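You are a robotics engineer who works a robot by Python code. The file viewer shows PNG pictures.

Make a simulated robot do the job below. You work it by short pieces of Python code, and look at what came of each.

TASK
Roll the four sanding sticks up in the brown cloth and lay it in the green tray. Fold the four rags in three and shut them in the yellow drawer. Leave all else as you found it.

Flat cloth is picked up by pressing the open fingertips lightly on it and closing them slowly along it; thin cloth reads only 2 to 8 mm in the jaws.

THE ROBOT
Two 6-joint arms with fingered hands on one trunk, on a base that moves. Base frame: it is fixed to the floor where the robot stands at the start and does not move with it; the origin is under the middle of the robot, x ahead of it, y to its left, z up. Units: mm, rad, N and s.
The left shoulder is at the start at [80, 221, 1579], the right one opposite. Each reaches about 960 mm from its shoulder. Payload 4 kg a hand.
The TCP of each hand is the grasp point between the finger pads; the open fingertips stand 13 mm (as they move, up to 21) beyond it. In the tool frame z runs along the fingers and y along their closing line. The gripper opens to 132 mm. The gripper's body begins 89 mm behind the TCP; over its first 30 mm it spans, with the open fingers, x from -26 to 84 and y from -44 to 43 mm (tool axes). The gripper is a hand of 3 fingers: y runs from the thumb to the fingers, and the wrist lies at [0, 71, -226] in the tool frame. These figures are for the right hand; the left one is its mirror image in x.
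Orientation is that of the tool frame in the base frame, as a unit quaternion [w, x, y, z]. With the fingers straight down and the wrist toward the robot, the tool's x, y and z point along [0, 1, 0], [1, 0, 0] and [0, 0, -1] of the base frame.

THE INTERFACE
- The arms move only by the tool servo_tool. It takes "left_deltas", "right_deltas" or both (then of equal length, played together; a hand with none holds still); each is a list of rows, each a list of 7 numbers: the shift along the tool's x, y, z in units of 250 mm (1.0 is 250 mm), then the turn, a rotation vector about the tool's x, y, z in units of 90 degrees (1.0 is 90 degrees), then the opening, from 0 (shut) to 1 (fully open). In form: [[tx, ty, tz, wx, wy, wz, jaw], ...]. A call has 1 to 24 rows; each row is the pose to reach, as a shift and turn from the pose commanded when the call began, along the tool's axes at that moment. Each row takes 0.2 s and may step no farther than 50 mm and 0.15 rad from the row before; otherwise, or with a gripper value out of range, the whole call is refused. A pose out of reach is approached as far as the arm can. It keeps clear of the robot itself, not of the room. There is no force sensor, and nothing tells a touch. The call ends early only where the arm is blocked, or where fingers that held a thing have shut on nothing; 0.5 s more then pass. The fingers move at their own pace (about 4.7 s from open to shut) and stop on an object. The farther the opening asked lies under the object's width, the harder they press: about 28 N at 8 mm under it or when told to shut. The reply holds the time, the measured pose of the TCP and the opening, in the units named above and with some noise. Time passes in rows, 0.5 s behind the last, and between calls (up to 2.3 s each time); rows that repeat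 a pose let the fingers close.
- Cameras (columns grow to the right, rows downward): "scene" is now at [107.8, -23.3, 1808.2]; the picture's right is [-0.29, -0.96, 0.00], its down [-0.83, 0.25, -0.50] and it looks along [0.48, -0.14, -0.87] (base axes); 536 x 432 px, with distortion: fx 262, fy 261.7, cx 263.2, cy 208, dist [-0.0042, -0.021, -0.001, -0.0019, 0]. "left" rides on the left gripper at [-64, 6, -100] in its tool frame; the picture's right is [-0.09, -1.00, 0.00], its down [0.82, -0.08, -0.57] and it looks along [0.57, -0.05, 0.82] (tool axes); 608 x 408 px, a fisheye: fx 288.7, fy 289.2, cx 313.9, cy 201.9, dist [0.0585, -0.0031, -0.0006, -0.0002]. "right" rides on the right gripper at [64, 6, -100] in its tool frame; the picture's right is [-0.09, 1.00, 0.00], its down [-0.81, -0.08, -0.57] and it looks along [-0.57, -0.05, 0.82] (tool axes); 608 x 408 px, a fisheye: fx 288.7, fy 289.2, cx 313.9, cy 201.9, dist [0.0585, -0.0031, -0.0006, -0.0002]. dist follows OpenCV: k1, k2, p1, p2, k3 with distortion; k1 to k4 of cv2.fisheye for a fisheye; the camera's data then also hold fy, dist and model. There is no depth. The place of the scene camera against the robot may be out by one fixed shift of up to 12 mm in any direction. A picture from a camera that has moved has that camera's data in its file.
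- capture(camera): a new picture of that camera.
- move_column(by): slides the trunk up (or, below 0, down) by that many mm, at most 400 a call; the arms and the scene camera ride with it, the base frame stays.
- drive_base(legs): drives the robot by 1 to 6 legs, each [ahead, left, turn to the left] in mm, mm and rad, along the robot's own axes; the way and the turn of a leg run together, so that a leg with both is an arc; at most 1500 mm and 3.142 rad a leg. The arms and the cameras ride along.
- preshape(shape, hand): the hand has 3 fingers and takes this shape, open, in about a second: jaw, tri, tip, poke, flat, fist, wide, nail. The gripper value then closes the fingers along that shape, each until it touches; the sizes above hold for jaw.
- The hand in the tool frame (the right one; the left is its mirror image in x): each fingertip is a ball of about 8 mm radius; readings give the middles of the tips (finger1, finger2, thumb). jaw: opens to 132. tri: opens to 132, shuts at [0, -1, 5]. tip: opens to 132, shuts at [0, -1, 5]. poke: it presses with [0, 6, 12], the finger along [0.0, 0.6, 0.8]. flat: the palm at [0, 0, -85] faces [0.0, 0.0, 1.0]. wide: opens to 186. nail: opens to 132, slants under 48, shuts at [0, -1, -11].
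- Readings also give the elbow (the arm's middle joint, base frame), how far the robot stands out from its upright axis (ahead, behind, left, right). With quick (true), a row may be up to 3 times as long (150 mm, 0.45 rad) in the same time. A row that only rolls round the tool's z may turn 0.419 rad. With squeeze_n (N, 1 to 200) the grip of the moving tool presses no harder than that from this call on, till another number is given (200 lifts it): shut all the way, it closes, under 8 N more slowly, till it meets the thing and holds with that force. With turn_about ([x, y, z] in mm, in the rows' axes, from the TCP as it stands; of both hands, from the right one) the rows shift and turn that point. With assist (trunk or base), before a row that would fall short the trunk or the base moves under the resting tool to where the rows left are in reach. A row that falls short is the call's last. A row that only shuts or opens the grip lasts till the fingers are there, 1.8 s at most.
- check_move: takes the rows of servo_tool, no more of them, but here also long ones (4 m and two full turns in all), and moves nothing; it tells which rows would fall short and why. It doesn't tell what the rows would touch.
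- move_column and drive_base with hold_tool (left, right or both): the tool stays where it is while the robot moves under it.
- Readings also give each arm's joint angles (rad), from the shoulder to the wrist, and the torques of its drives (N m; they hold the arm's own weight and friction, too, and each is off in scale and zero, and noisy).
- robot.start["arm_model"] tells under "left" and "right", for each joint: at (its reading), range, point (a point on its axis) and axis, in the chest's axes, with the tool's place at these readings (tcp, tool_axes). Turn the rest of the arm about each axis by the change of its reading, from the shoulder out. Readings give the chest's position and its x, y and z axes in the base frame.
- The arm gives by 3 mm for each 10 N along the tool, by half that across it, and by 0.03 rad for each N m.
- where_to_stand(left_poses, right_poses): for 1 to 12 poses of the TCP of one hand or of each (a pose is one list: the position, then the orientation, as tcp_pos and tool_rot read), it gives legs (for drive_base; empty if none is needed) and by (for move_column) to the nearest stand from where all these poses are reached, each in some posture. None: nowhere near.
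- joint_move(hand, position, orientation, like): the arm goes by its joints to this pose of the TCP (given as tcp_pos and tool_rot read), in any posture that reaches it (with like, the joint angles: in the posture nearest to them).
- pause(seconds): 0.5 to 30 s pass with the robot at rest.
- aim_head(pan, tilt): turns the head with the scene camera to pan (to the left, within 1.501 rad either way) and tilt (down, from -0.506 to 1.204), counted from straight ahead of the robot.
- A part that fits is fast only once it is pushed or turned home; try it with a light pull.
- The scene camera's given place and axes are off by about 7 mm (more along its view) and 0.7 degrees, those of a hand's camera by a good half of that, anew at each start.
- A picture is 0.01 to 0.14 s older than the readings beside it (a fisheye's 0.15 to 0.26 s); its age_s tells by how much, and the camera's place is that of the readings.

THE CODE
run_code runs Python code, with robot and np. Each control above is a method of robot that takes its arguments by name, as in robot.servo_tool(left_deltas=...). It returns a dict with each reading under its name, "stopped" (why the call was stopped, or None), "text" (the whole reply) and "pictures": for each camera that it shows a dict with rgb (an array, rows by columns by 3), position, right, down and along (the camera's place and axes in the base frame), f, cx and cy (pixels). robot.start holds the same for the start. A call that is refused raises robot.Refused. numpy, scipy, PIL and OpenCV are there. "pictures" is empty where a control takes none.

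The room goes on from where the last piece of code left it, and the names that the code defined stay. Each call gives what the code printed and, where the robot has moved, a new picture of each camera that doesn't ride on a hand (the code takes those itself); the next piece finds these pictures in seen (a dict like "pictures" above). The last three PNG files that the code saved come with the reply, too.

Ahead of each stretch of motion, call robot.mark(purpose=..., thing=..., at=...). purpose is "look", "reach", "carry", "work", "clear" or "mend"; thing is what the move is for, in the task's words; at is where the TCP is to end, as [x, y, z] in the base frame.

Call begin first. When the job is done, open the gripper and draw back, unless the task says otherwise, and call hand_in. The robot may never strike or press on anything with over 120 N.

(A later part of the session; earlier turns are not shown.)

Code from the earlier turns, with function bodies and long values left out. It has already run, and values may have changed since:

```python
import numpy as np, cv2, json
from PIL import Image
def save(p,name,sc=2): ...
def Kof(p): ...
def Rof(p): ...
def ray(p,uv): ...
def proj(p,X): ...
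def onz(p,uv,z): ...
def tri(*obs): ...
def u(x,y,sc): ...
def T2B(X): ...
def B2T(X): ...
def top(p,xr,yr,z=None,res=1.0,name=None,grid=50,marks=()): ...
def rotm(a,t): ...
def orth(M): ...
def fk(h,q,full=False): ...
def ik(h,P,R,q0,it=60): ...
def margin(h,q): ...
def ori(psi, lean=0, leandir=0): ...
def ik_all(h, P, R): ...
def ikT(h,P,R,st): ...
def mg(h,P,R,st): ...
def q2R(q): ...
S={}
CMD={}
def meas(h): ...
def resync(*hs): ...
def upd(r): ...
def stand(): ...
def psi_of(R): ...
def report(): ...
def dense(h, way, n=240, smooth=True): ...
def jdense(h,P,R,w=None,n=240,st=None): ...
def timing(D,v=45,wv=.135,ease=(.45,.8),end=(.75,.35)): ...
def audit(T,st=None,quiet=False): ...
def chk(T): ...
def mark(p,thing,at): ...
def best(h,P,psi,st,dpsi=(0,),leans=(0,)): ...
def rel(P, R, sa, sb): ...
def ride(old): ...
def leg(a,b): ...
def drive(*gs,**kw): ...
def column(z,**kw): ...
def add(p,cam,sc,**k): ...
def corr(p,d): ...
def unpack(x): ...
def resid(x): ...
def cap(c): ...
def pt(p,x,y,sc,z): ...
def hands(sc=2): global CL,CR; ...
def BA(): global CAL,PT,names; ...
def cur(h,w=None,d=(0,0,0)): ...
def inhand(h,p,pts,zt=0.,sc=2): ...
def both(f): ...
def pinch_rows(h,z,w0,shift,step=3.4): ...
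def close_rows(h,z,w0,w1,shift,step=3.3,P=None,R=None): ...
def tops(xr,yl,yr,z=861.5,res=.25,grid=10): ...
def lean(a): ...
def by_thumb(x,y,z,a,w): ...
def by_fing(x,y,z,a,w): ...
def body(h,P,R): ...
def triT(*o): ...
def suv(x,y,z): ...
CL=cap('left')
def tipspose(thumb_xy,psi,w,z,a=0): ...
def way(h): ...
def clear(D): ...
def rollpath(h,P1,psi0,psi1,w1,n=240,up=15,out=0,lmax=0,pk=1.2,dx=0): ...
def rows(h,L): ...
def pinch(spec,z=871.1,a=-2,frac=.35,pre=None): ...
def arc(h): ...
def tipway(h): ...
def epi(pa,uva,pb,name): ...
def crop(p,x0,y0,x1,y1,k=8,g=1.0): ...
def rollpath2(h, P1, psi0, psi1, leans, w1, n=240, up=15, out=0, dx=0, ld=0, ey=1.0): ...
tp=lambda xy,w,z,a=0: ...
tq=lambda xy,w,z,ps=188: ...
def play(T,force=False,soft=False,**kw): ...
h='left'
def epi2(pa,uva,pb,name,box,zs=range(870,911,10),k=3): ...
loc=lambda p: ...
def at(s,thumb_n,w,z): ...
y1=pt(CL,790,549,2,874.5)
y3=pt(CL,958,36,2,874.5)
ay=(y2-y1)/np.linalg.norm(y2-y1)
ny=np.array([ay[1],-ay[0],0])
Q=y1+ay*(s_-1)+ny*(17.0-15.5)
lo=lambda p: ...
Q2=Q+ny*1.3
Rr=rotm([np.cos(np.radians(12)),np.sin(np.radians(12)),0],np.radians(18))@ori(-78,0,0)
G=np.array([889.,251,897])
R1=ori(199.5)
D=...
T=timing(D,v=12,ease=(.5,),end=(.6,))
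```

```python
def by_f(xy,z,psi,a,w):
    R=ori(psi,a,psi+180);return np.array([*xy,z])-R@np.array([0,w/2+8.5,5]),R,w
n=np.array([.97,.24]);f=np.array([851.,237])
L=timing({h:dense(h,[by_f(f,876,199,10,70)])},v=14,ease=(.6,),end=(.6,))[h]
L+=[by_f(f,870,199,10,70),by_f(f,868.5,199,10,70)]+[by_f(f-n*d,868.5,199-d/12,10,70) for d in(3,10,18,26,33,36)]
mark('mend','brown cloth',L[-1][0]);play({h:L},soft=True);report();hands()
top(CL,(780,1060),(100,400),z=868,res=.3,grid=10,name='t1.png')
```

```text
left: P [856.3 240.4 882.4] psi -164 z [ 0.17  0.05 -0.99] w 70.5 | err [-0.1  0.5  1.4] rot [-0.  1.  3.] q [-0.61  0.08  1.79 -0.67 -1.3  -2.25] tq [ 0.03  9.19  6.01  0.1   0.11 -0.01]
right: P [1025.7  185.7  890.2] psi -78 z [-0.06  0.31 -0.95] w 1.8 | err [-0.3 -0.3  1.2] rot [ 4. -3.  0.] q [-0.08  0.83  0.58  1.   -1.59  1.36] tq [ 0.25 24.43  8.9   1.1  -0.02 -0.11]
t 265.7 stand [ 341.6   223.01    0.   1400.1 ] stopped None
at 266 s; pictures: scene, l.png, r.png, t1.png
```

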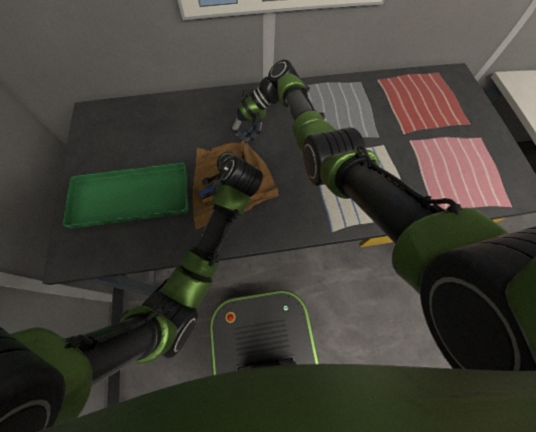

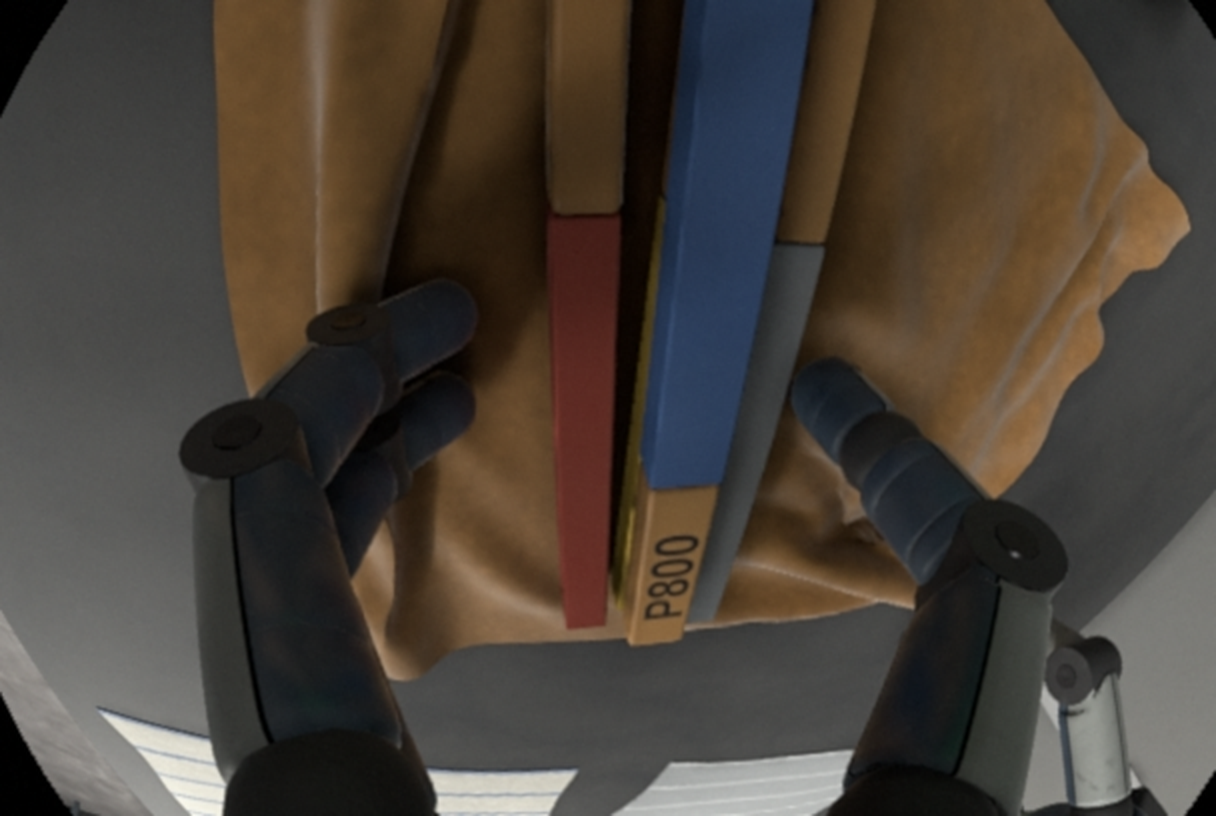

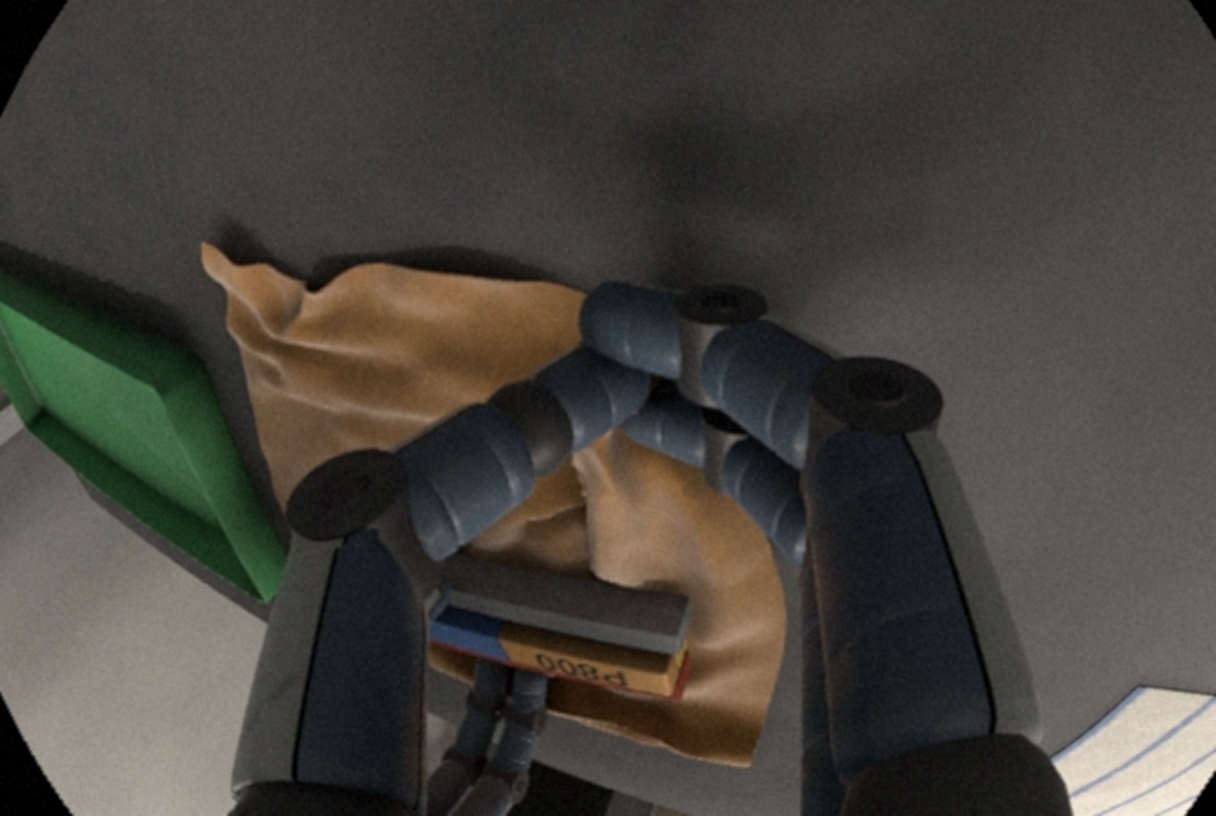

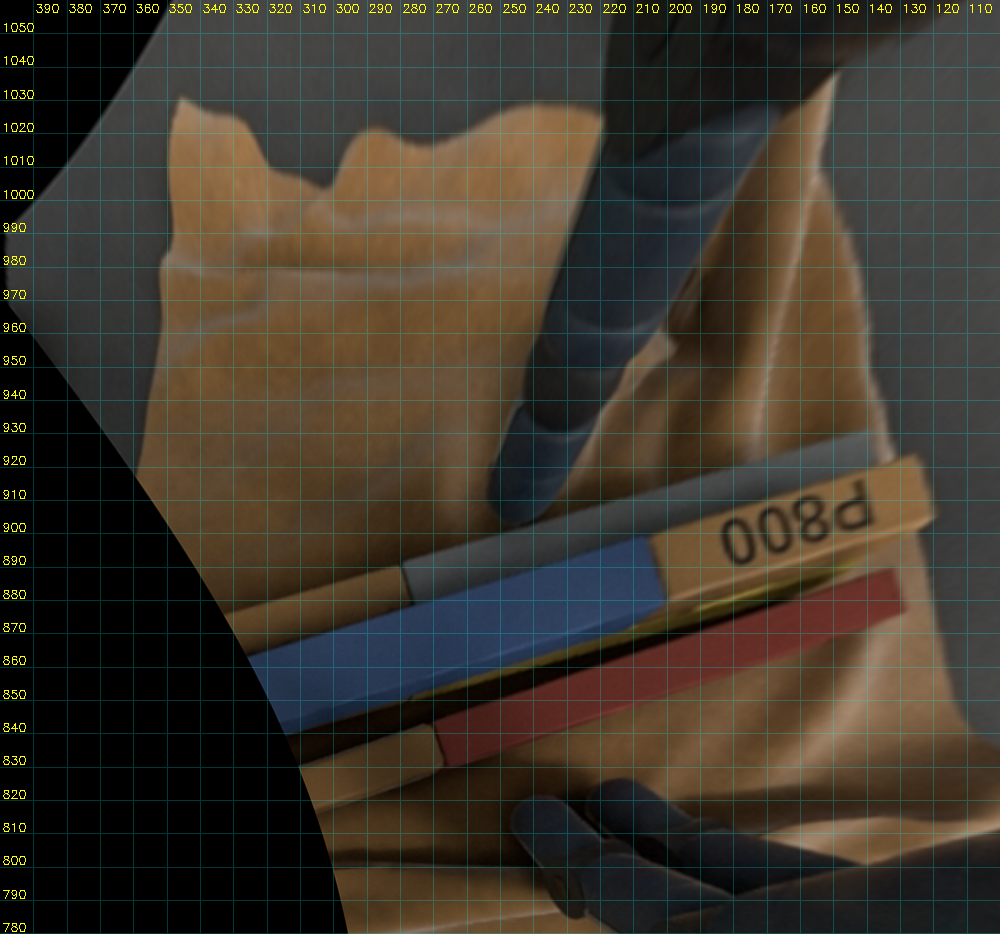

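```python
Rr=ori(-84);g=np.array([1024,140,881.])
D=dense('right',[([1026,165,886],rotm([1,.15,0]/np.hypot(1,.15),.15)@ori(-81),0,1),(g,Rr,0,2)])
L=timing({'right':D},v=12,ease=(.5,),end=(.6,))['right']
L+=[(g,Rr,14),(g+[0,-6,0],Rr,20),(g+[0,-11,4],Rr,26),(g+[-2,-14,20],Rr,32),(g+[-6,-16,38],Rr,36)]
audit({'right':L});mark('mend','brown cloth',g);play({'right':L},soft=True);report();hands()
a=top(CL,(780,1060),(220,400),z=865,res=.3,grid=10);b=top(CR,(780,1060),(70,250),z=865,res=.3,grid=10);Image.fromarray(np.hstack([a,b])).save('t1.png')
```

```text
right 10 rows; margin 0.31 at 9 [-0.08  0.68  1.03  0.71 -1.69  1.65] max joint step 0.12 elbow min 0.59
left: P [856.1 240.4 882.2] psi -164 z [ 0.16  0.05 -0.99] w 70.2 | err [-0.3  0.5  1.2] rot [-1.  4.  3.] q [-0.61  0.08  1.79 -0.67 -1.3  -2.25] tq [ 0.38  9.62  6.5  -0.23  0.35  0.  ]
right: P [1017.5  123.8  920.1] psi -84 z [-0. -0. -1.] w 35.6 | err [-0.5 -0.2  1.1] rot [-2.  0.  3.] q [-0.09  0.67  1.06  0.7  -1.71  1.66] tq [-0.63 22.53  9.29  0.64  0.15 -0.1 ]
t 269.7 stand [ 341.29  222.97    0.   1400.1 ] stopped None
at 270 s; pictures: scene, l.png, r.png, t1.png
```

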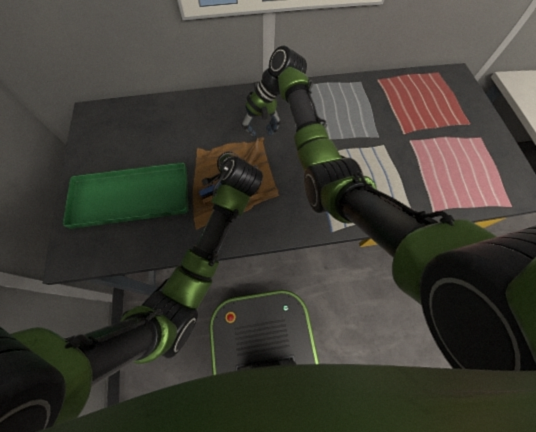

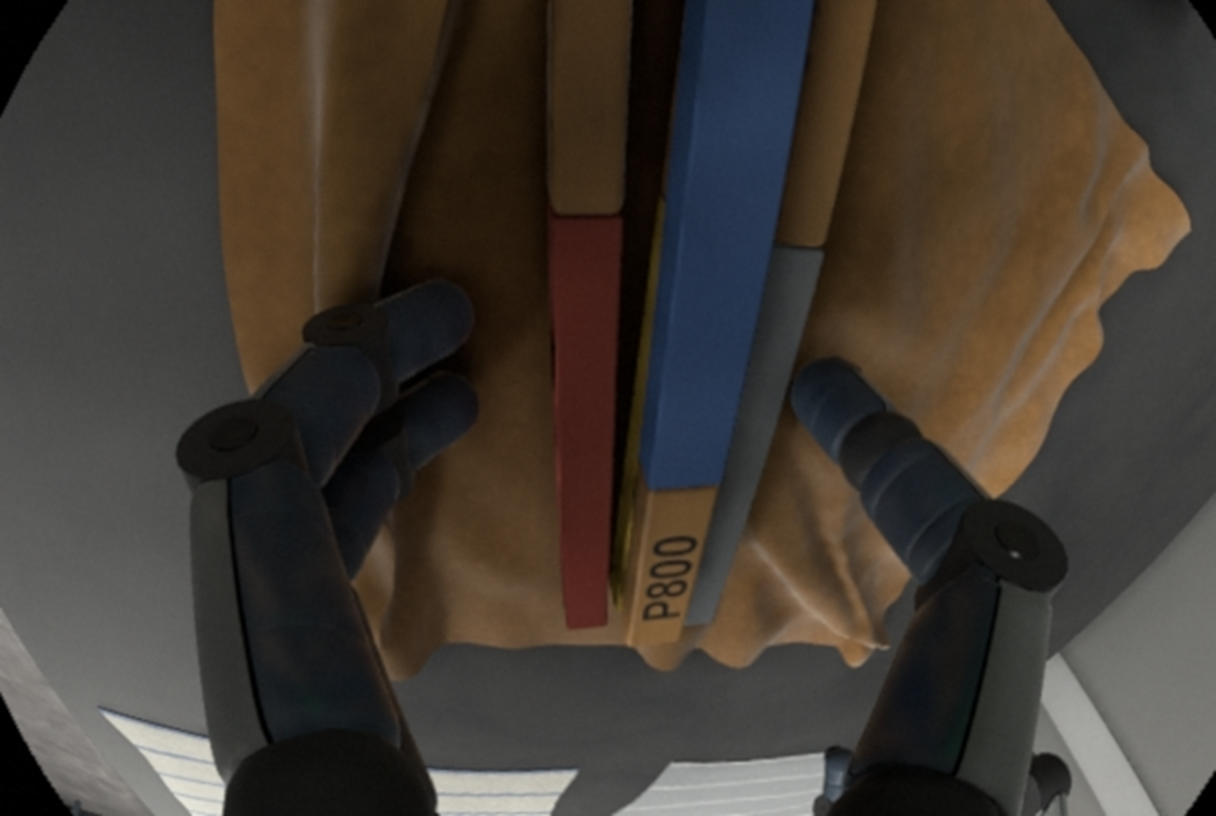

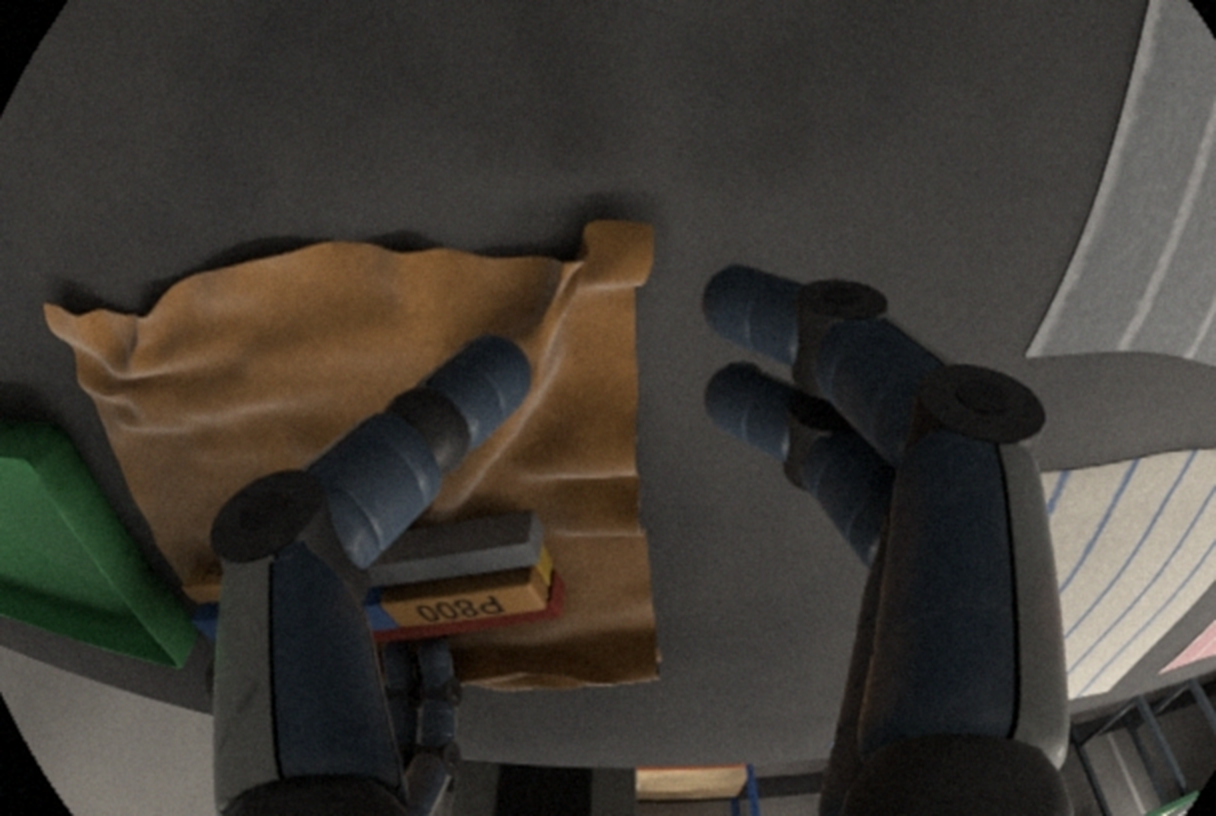

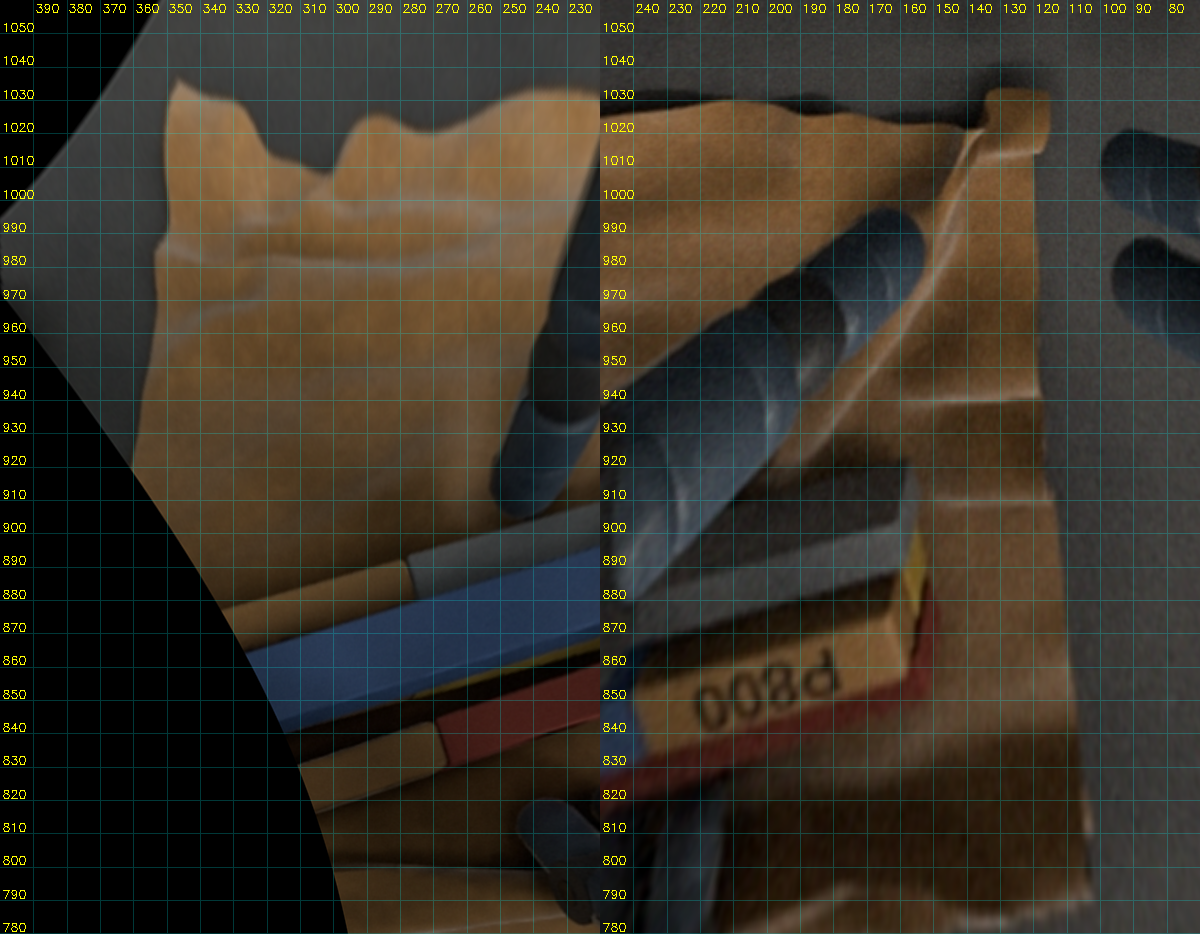

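```python
h='left';R1=ori(197.5);G=np.array([868.5,245,877.])
L=[(CMD[h][0]+[1,0,4],ori(196.5,8,16),70),(np.array([863,243,884.]),ori(197,4,17),70),(G+[0,0,2],R1,69),(G,R1,66)]
L+=[(G+np.array([.954,.3,0])*d,R1,w) for d,w in((0,60),(.5,54),(1.5,48),(2.5,42),(2.5,36),(2.5,36))]
mark('mend','sanding sticks',G);play({h:L},soft=True,squeeze_n=12);print(S['left_grip_width']);report()
if 40<S['left_grip_width']<47:
    G=CMD[h][0];Q=np.array([915.5,236,877.5])
    T=timing({h:dense(h,[(G+[3,0,10],None,36),((G+Q)/2+[4,0,15],ori(191),36),(Q+[0,0,9],ori(187),36),(Q,ori(187),36)])},v=12,ease=(.4,.7),end=(.6,.3))
    mark('mend','sanding sticks',Q);play(T);report()
hands()
```

```text
42.1
left: P [870.2 246.5 877.1] psi -162 z [ 0.  0. -1.] w 42.1 | err [-0.7  0.8  0.1] rot [ 4. -1.  2.] q [-0.52  0.17  1.7  -0.51 -1.38 -2.34] tq [ 0.51 12.49  7.52 -0.25  0.37  0.02]
right: P [1017.8  123.9  920. ] psi -84 z [-0. -0. -1.] w 35.6 | err [-0.2 -0.1  1. ] rot [-2.  0.  3.] q [-0.09  0.67  1.06  0.7  -1.71  1.66] tq [ 0.01 22.48  9.16  0.71  0.11 -0.01]
t 277.3 stand [ 341.91  223.05    0.   1400.1 ] stopped None
left: P [915.1 236.5 877.3] psi -173 z [ 0.  0. -1.] w 42.1 | err [-0.4  0.5 -0.2] rot [ 3. -0. -0.] q [-0.47  0.27  1.58 -0.39 -1.26 -2.54] tq [ 0.11 14.02  7.54 -0.3   0.61  0.04]
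right: P [1017.7  123.9  919.9] psi -84 z [-0. -0. -1.] w 35.6 | err [-0.3 -0.1  0.9] rot [-2.  0.  3.] q [-0.09  0.67  1.06  0.7  -1.71  1.66] tq [-0.03 22.7   9.64  0.71  0.17 -0.12]
t 279.4 stand [ 342.11  223.01    0.   1400.1 ] stopped None
at 279 s; pictures: scene, l.png, r.png
```

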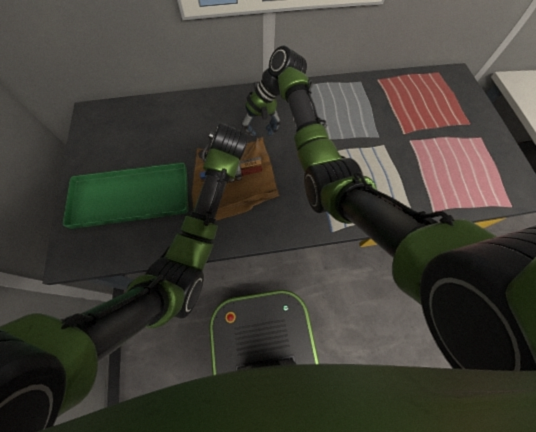

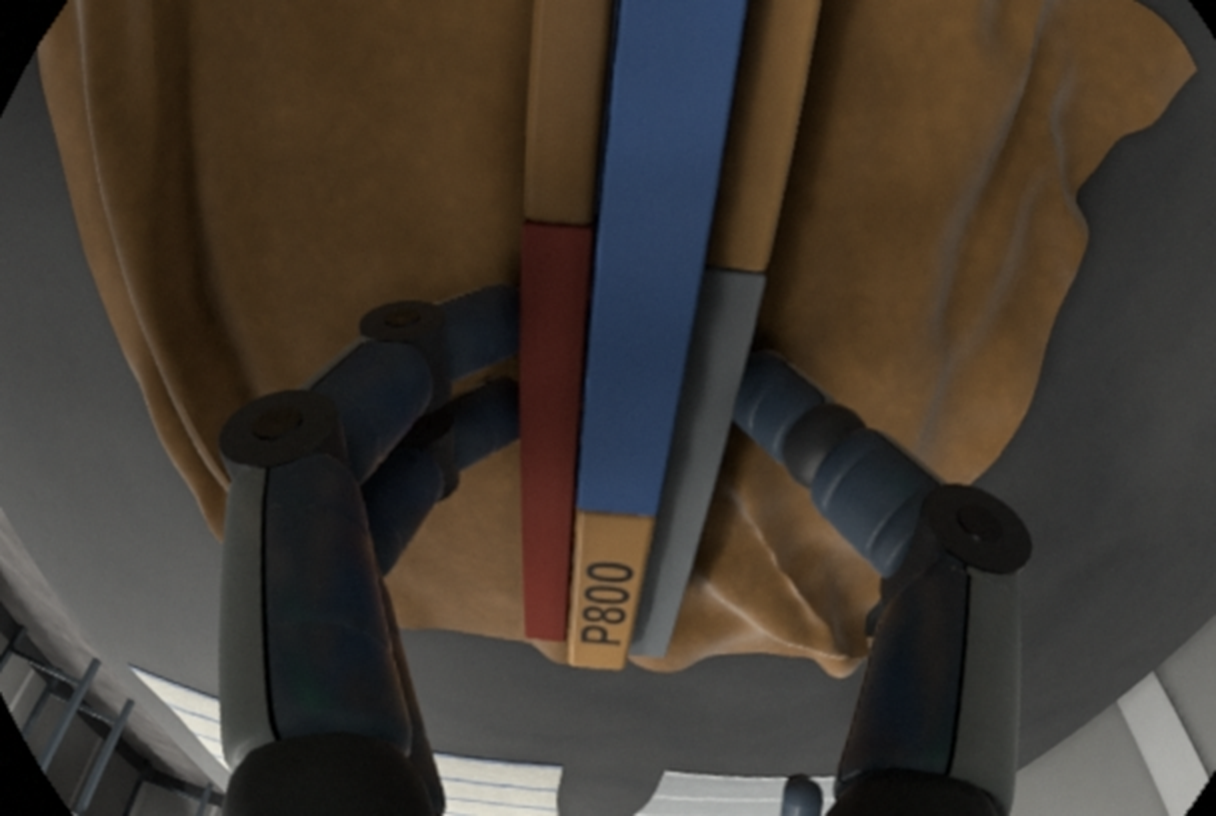

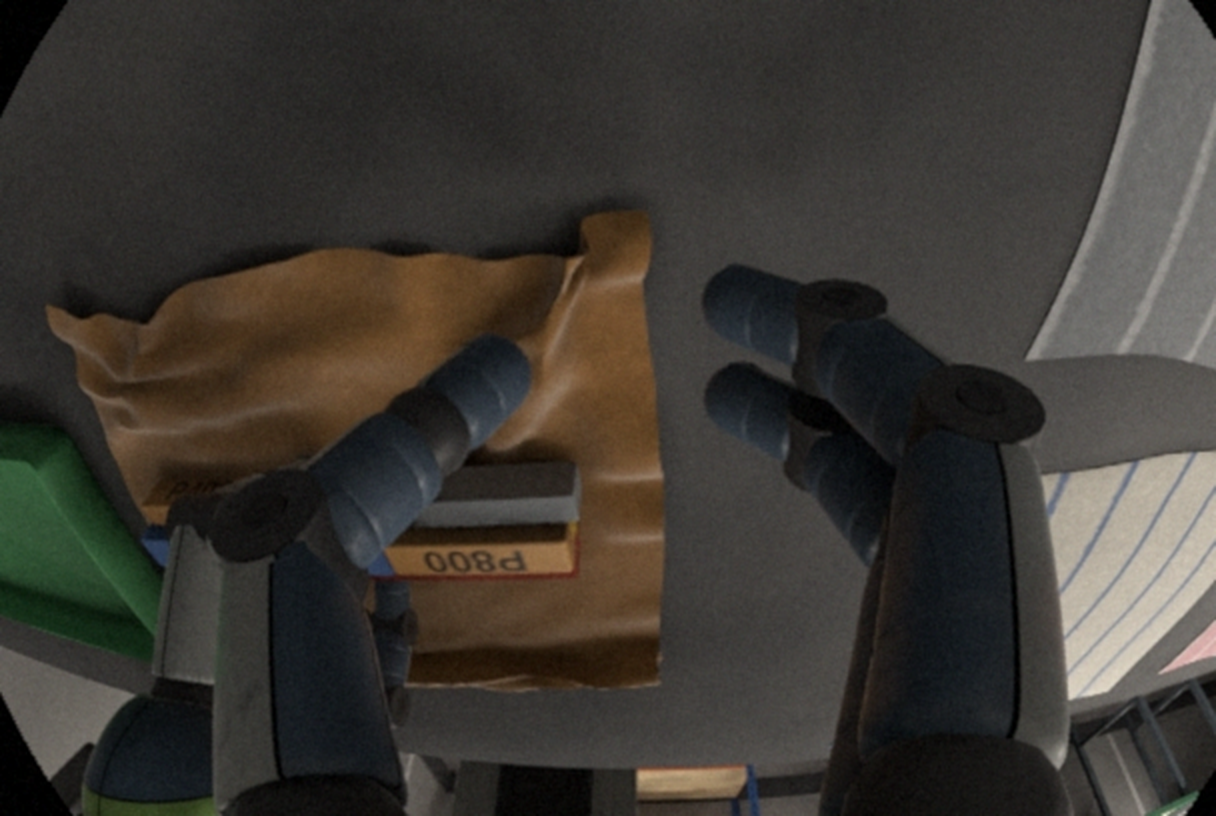

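```python
print('left corner',triT((CL,u(1195,70,2)),(CR,u(48,307,2))))
print('notch',triT((CL,u(1077,196,2)),(CR,u(147,323,2))))
print('bump',triT((CL,u(1140,133,2)),(CR,u(90,316,2))))
print('right corner z872',pt(CR,645,212,2,872),pt(CR,582,222,2,872),'z880',pt(CR,645,212,2,880),'edge',pt(CR,520,260,2,866),pt(CR,340,249,2,864))
CR0,CL0=CR,CL
st=stand()
Dr=rollpath2('right',(1016,135,912),-84,186,[(0,0),(.36,48),(.62,40),(1,0)],40,up=0,dx=-30,ld=4,out=10)
print([round(float(mg('right',Dr[0][i],Dr[1][i],st)),2) for i in list(range(0,240,20))+[239]])
Dl=dense('left',[(CMD['left'][0]+[0,0,1],None,54,.5),(CMD['left'][0]+[0,0,34],None,58,1.4),([950,290,925],None,50,2.6),([992,332,912],ori(188),40,4),(None,None,None,6)])
D={'left':Dl,'right':Dr};clear(D)
```

```text
left corner (array([1020.07,  342.79,  872.14]), array([0.1, 0.1]))
notch (array([1006.28,  301.32,  863.35]), array([1.7, 1.7]))
bump (array([1013.27,  322.73,  869.23]), array([0., 0.]))
right corner z872 [1038.4   118.02  872.  ] [1035.54  134.45  872.  ] z880 [1040.72  118.3   880.  ] edge [1022.66  152.78  866.  ] [1027.49  208.49  864.  ]
[0.31, 0.28, 0.27, 0.29, 0.32, 0.33, 0.4, 0.51, 0.67, 0.83, 0.91, 0.43, -0.01]
0 [916. 236. 878.] [1018.  124.  919.] [ 0. -0. -1.] 87 (np.int64(3), np.int64(3)) 254
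20 [916. 236. 879.] [1047.  124.  920.] [ 0. -0. -1.] 87 (np.int64(3), np.int64(3)) 241
40 [916. 236. 896.] [1071.  114.  925.] [ 0. -0. -1.] 103 (np.int64(3), np.int64(3)) 226
60 [916. 237. 913.] [1086.   97.  932.] [ 0. -0. -1.] 128 (np.int64(3), np.int64(4)) 214
80 [929. 258. 921.] [1092.   75.  938.] [ 0. -0. -1.] 135 (np.int64(3), np.int64(4)) 213
100 [947. 286. 925.] [1088.   53.  942.] [ 0. -0. -1.] 182 (np.int64(3), np.int64(4)) 221
120 [965. 306. 922.] [1085.   37.  948.] [ 0. -0. -1.] 225 (np.int64(6), np.int64(6)) 225
140 [984. 324. 916.] [1086.   30.  956.] [ 0. -0. -1.] 231 (np.int64(6), np.int64(6)) 231
160 [992. 332. 912.] [1090.   33.  963.] [ 0. -0. -1.] 229 (np.int64(6), np.int64(6)) 229
180 [992. 332. 912.] [1090.   48.  961.] [ 0. -0. -1.] 221 (np.int64(6), np.int64(6)) 221
200 [992. 332. 912.] [1080.   72.  949.] [ 0. -0. -1.] 213 (np.int64(6), np.int64(6)) 213
220 [992. 332. 912.] [1056.  103.  930.] [ 0. -0. -1.] 204 (np.int64(6), np.int64(6)) 204
at 279 s; pictures: none, as the robot has not moved
```

```python
Dr=rollpath2('right',(1024,130,908),-84,177,[(0,0),(.36,45),(.62,34),(1,0)],40,up=-8,dx=-45,ld=4,out=10)
Dl=dense('left',[(CMD['left'][0]+[0,0,0.5],None,52,.7),(CMD['left'][0]+[0,0,34],None,56,1.7),([955,290,925],None,48,3.1),([1003,333,906],ori(187),40,5.),(None,None,None,6)])
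D={'left':Dl,'right':Dr};T=timing(D,v=60,wv=.26,ease=(.4,.75),end=(.7,.4,.2))
zmin=min(body('right',p[0],p[1])[:,2].min() for p in T['right']);print(len(T['left']),zmin,[(round(p[0][2]),round(p[2])) for p in T['left'][:9]])
r=robot.check_move(**{h+'_deltas':rows(h,L) for h,L in T.items()});print(r['text'][:100])
if audit(T) and r['text'].startswith('every') and zmin>895 and len(T['left'])<=24:
    mark('reach','brown cloth',T['left'][-1][0]);play(T,quick=True,soft=True,squeeze_n=25);report();hands()
    tops((930,1080),(250,400),(70,220),z=868,res=.25)
```

```text
22 899.2141757928283 [(878, 38), (878, 43), (878, 49), (880, 53), (890, 54), (904, 55), (912, 56), (917, 54), (921, 52)]
every row is in reach
left fingertips at the last pose, as now bent (base frame): [[886.0, 526.0, 90
left 22 rows; margin 0.23 at 17 [-0.23  0.42  1.42 -0.24 -1.19 -2.78] max joint step 0.04 elbow min 1.42
right 22 rows; margin 0.17 at 21 [-0.24  0.49  1.33 -0.2  -1.15 -2.83] max joint step 0.26 elbow min 1.06
left: P [1002.5  334.   906.1] psi -173 z [ 0.  0. -1.] w 41.1 | err [-0.5  1.   0.1] rot [ 1. -1. -0.] q [-0.23  0.41  1.45 -0.24 -1.2  -2.78] tq [ 0.61 16.83  7.68 -0.07  0.51  0.  ]
right: P [1024.   130.4  908.7] psi 177 z [-0.  0. -1.] w 39.0 | err [-0.   0.4  0.7] rot [ 2.  1. -1.] q [-0.24  0.48  1.35 -0.2  -1.16 -2.83] tq [ 1.18 19.89  9.67 -0.1   0.37 -0.01]
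t 284.4 stand [ 342.31  223.48    0.   1400.1 ] stopped None
at 284 s; pictures: scene, l.png, r.png, t1.png
```

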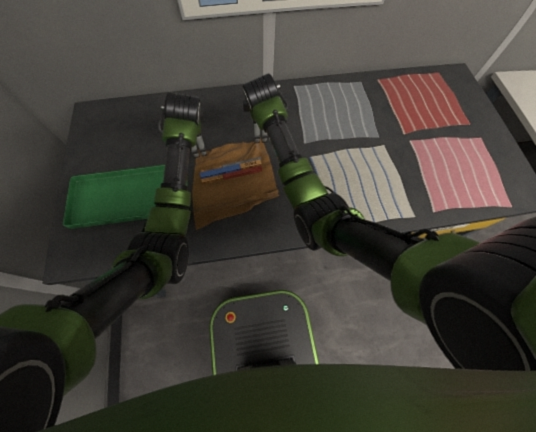

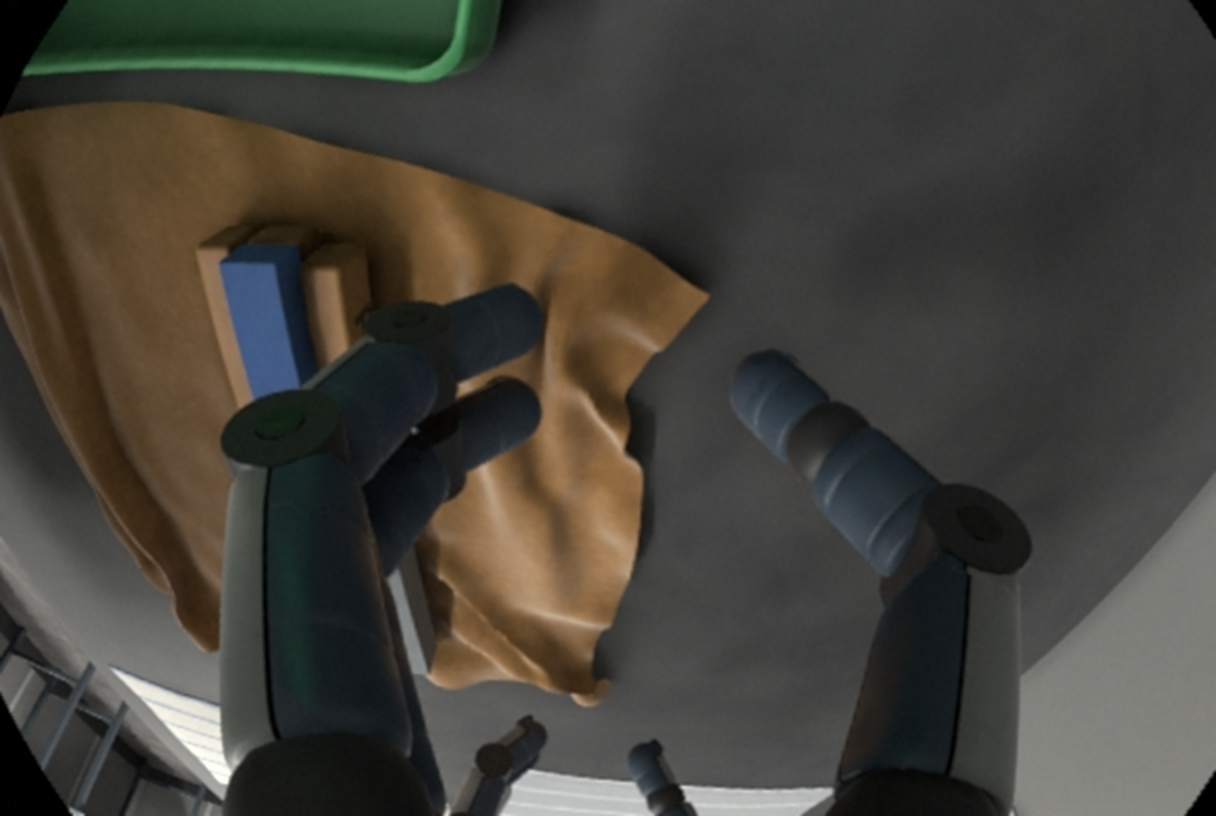

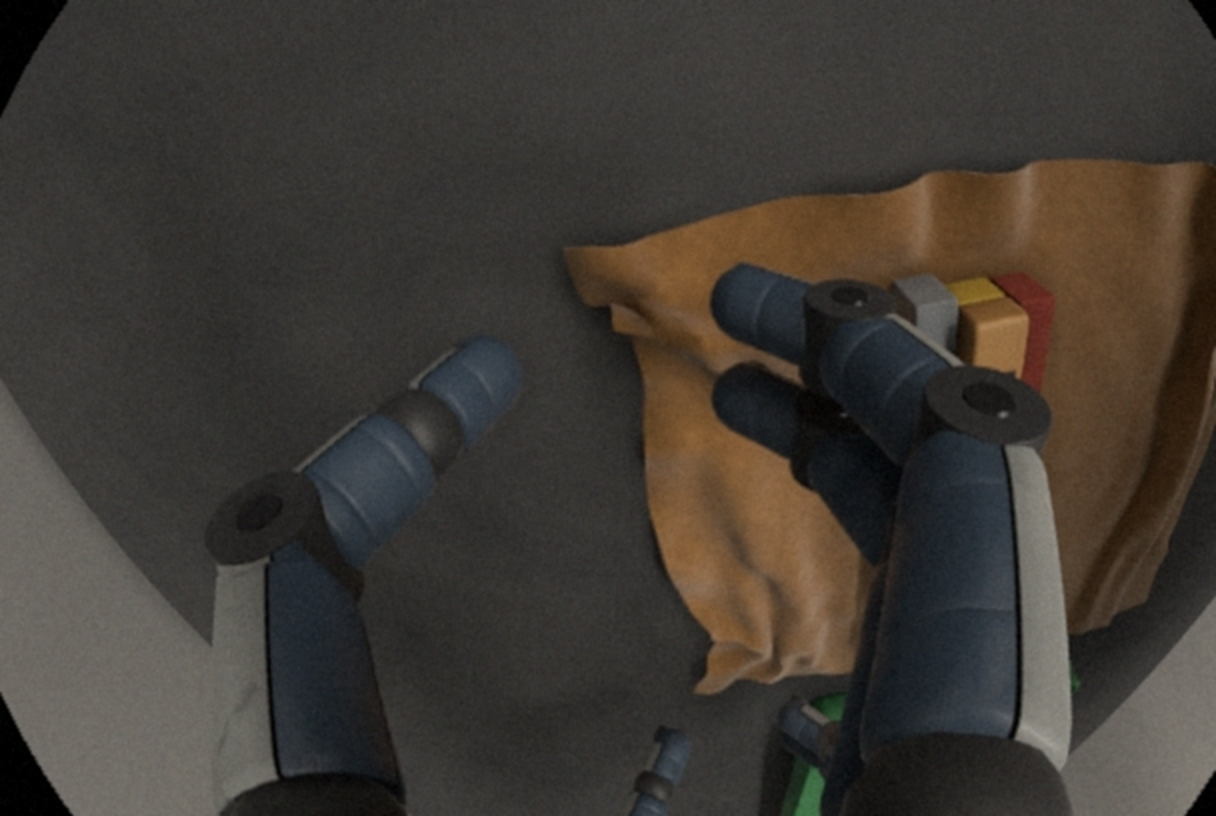

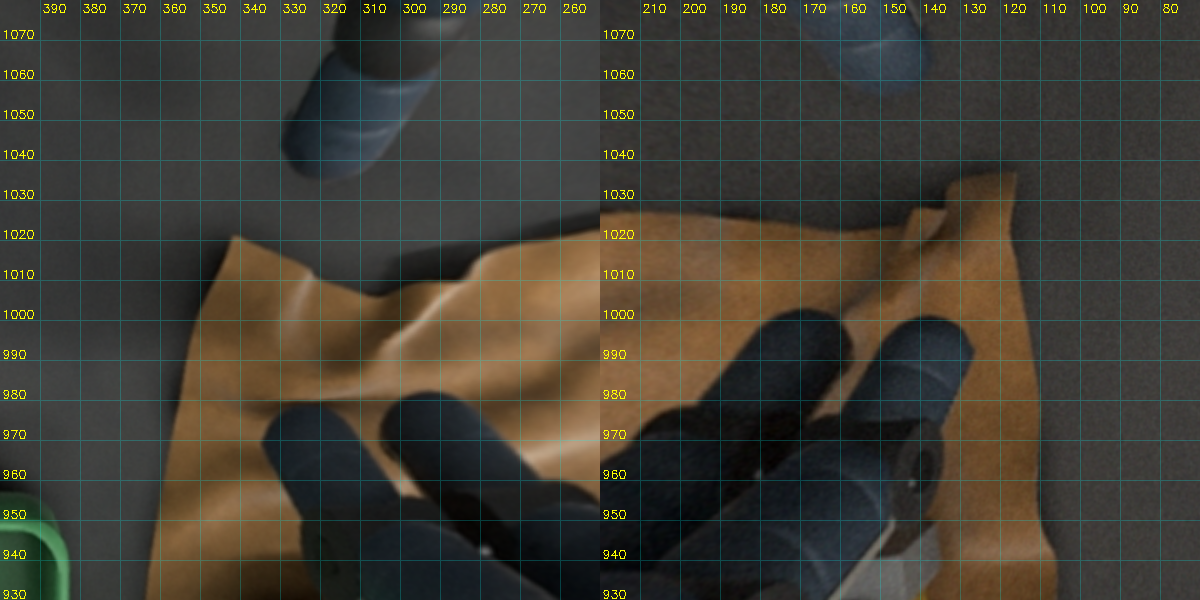

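```python
print('R tip',triT((CR0,u(648,212,2)),(CR,u(565,247,2))))
print('R inner',triT((CR0,u(582,221,2)),(CR,u(587,304,2))))
print('R ridge end',triT((CR0,u(583,256,2)),(CR,u(612,330,2))))
print('L tip',triT((CL0,u(1195,70,2)),(CL,u(709,296,2))),triT((CR,u(696,690,2)),(CL,u(709,296,2))))
print('L bump',triT((CL0,u(1140,133,2)),(CL,u(660,352,2))), 'L arch',triT((CL0,u(1088,238,2)),(CL,u(641,467,2))))
Image.fromarray(np.hstack([crop(CR0,500,160,740,400,5,.7),crop(CR,500,180,740,420,5,.7)])).save('c1.png')
```

```text
R tip (array([1036.67,  116.86,  865.61]), array([0.2, 0.2]))
R inner (array([1033.91,  134.62,  864.65]), array([0.5, 0.5]))
R ridge end (array([1027.86,  134.63,  879.28]), array([1.1, 1.1]))
L tip (array([1020.36,  342.95,  871.69]), array([0.1, 0.1])) (array([1019.8 ,  342.85,  871.22]), array([0.6, 0.6]))
L bump (array([1012.26,  322.74,  869.87]), array([0.3, 0.3])) L arch (array([1011.14,  291.82,  875.87]), array([5.4, 5.4]))
at 284 s; pictures: c1.png
```

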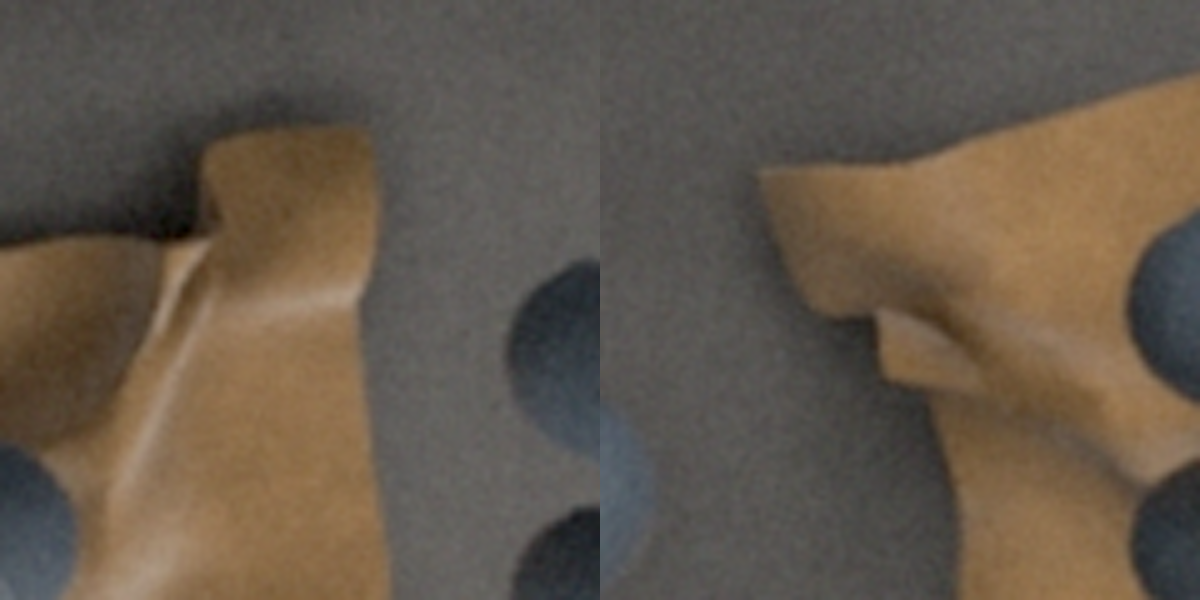

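```python
def by_t(xy,z,psi,a,w):
    R=ori(psi,a,psi+180) if a>=0 else ori(psi,-a,psi);return np.array([*xy,z])-R@np.array([0,-(w/2+8.5),4]),R,w
ED={'left':((1018.,337),187),'right':((1025.,146),179)}
T={}
for h,(e,ps) in ED.items():
    n=-np.array([np.cos(np.radians(ps)),np.sin(np.radians(ps))]);e=np.array(e)
    L=[by_t(e+n*14,z,ps,a,w) for z,a,w in((897,-3,36),(885,-6,31),(875,-8,29),(870,-8,29))]
    L+=[by_t(e+n*d,869.6,ps,a,w) for d,a,w in((11,-8,27),(7,-8,24),(3,-7,20),(-1,-5,16),(-5,-3,12),(-9,-1,8),(-12,0,4),(-15,0,0),(-15,0,0),(-15,0,0))]
    T[h]=L
audit(T);mark('reach','brown cloth',T['right'][-1][0]);play(T,soft=True,squeeze_n=25);report();hands()
```

```text
left 14 rows; margin 0.20 at 2 [-0.2   0.52  1.21 -0.18 -1.21 -2.8 ] max joint step 0.09 elbow min 1.20
right 14 rows; margin 0.15 at 2 [-0.25  0.57  1.14 -0.15 -1.17 -2.85] max joint step 0.09 elbow min 1.13
left: P [994.6 334.2 873.6] psi -173 z [ 0.  0. -1.] w 6.0 | err [-0.1  0.1  0. ] rot [ 0.  0. -0.] q [-0.23  0.38  1.4  -0.25 -1.12 -2.76] tq [-0.07 15.57  7.51 -0.07  0.44  0.06]
right: P [1001.6  146.2  874.7] psi 179 z [-0.  0. -1.] w 1.8 | err [ 0.1 -0.2  1.1] rot [0. 3. 1.] q [-0.28  0.42  1.35 -0.21 -1.1  -2.82] tq [ 0.4  18.81 10.08 -0.19  0.4   0.  ]
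t 288.7 stand [ 341.91  223.56    0.   1400.1 ] stopped None
at 290 s; pictures: scene, l.png, r.png
```

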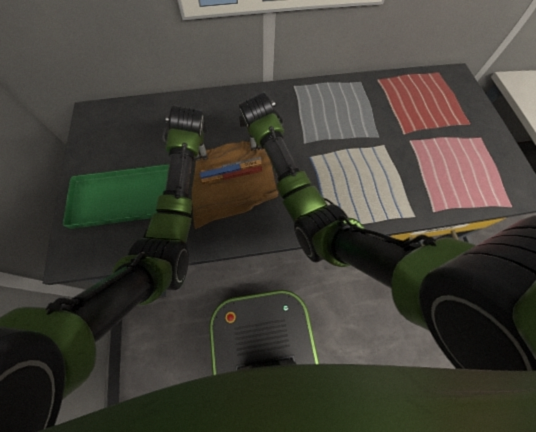

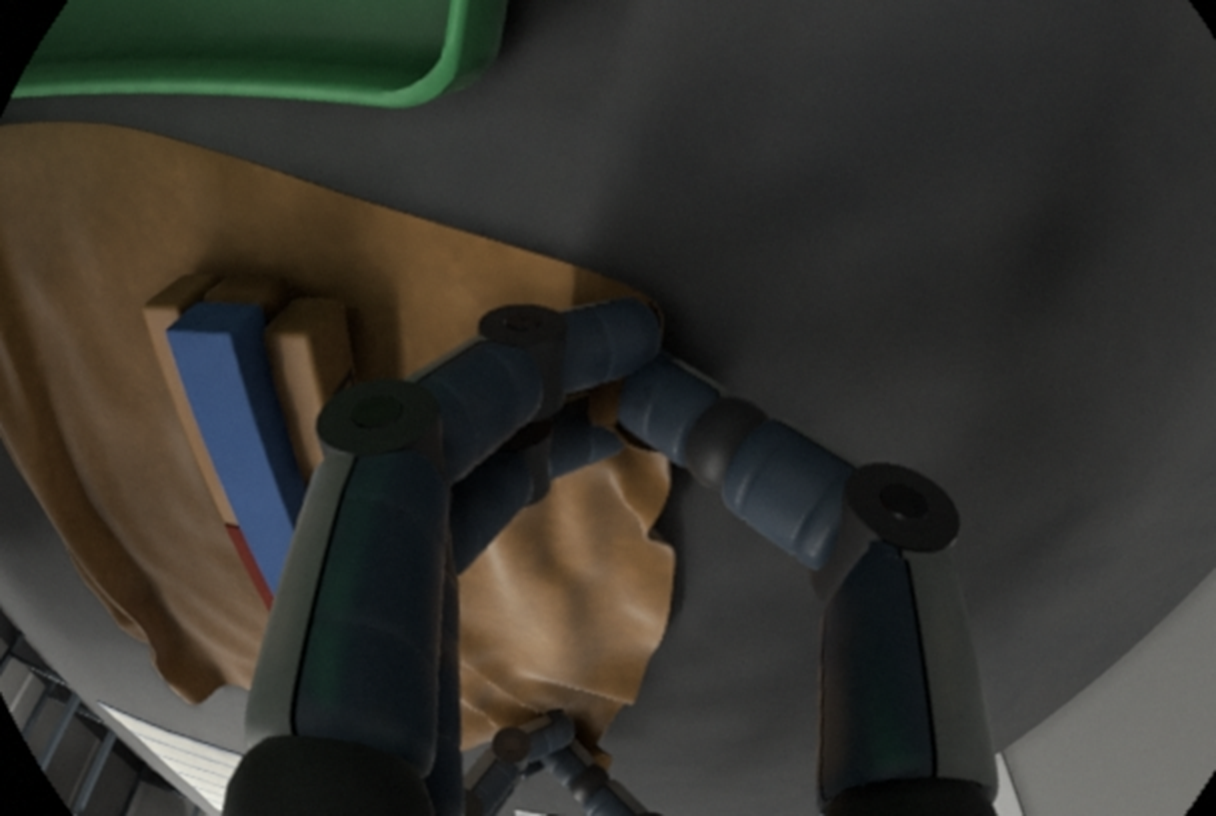

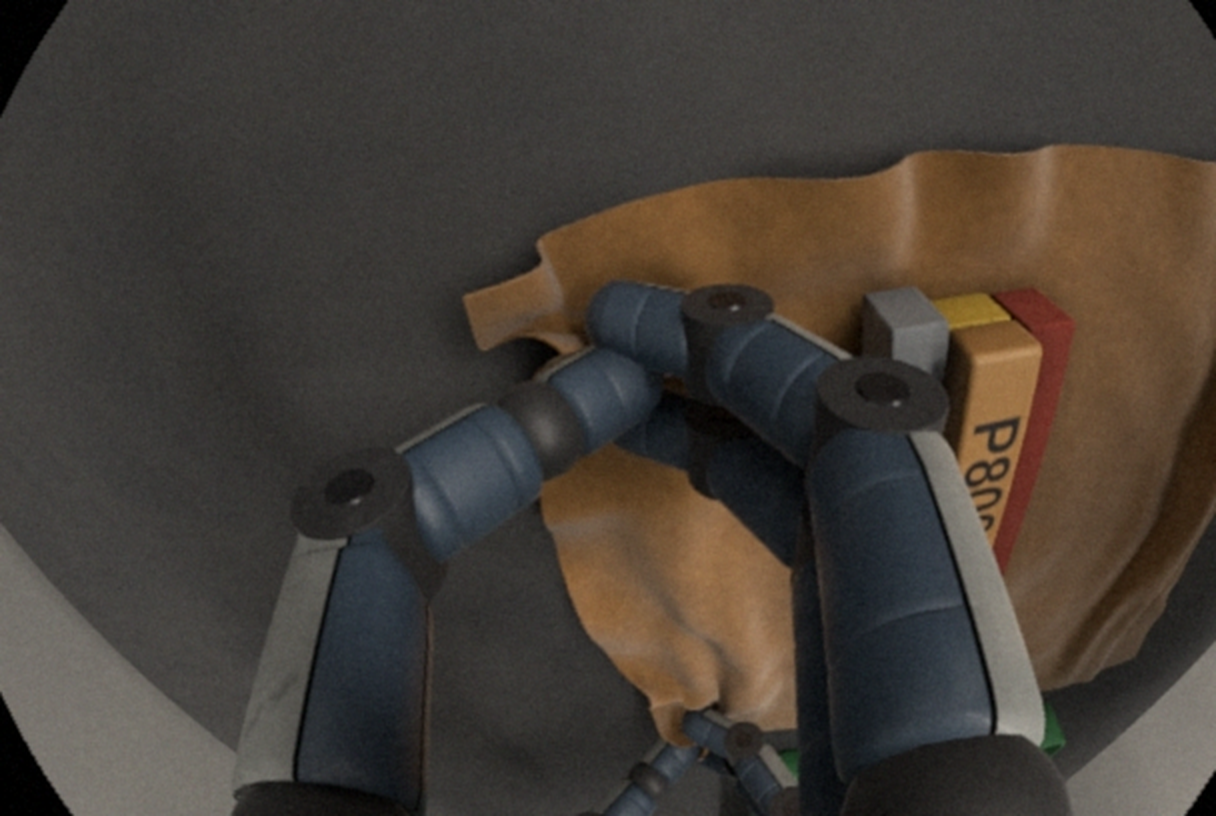

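```python
T={h:[cur(h,0,d) for d in((0,0,4),(-1,0,12),(-3,0,21),(-4,0,26))] for h in('left','right')}
mark('work','brown cloth',T['right'][-1][0]);play(T,soft=True);report();hands()
```

```text
left: P [990.3 334.8 899.4] psi -173 z [-0. -0. -1.] w 5.2 | err [-0.3  0.6 -0.2] rot [-3.  0. -0.] q [-0.23  0.38  1.48 -0.24 -1.2  -2.78] tq [-0.08 16.45  7.69  0.09  0.82  0.08]
right: P [997.  146.8 900.5] psi 179 z [-0.  0. -1.] w 1.8 | err [-0.5  0.4  0.9] rot [0. 3. 1.] q [-0.28  0.42  1.43 -0.21 -1.17 -2.83] tq [ 0.26 18.94 10.7  -0.08  0.39 -0.07]
t 291.5 stand [ 341.81  223.58    0.   1400.1 ] stopped None
at 292 s; pictures: scene, l.png, r.png
```

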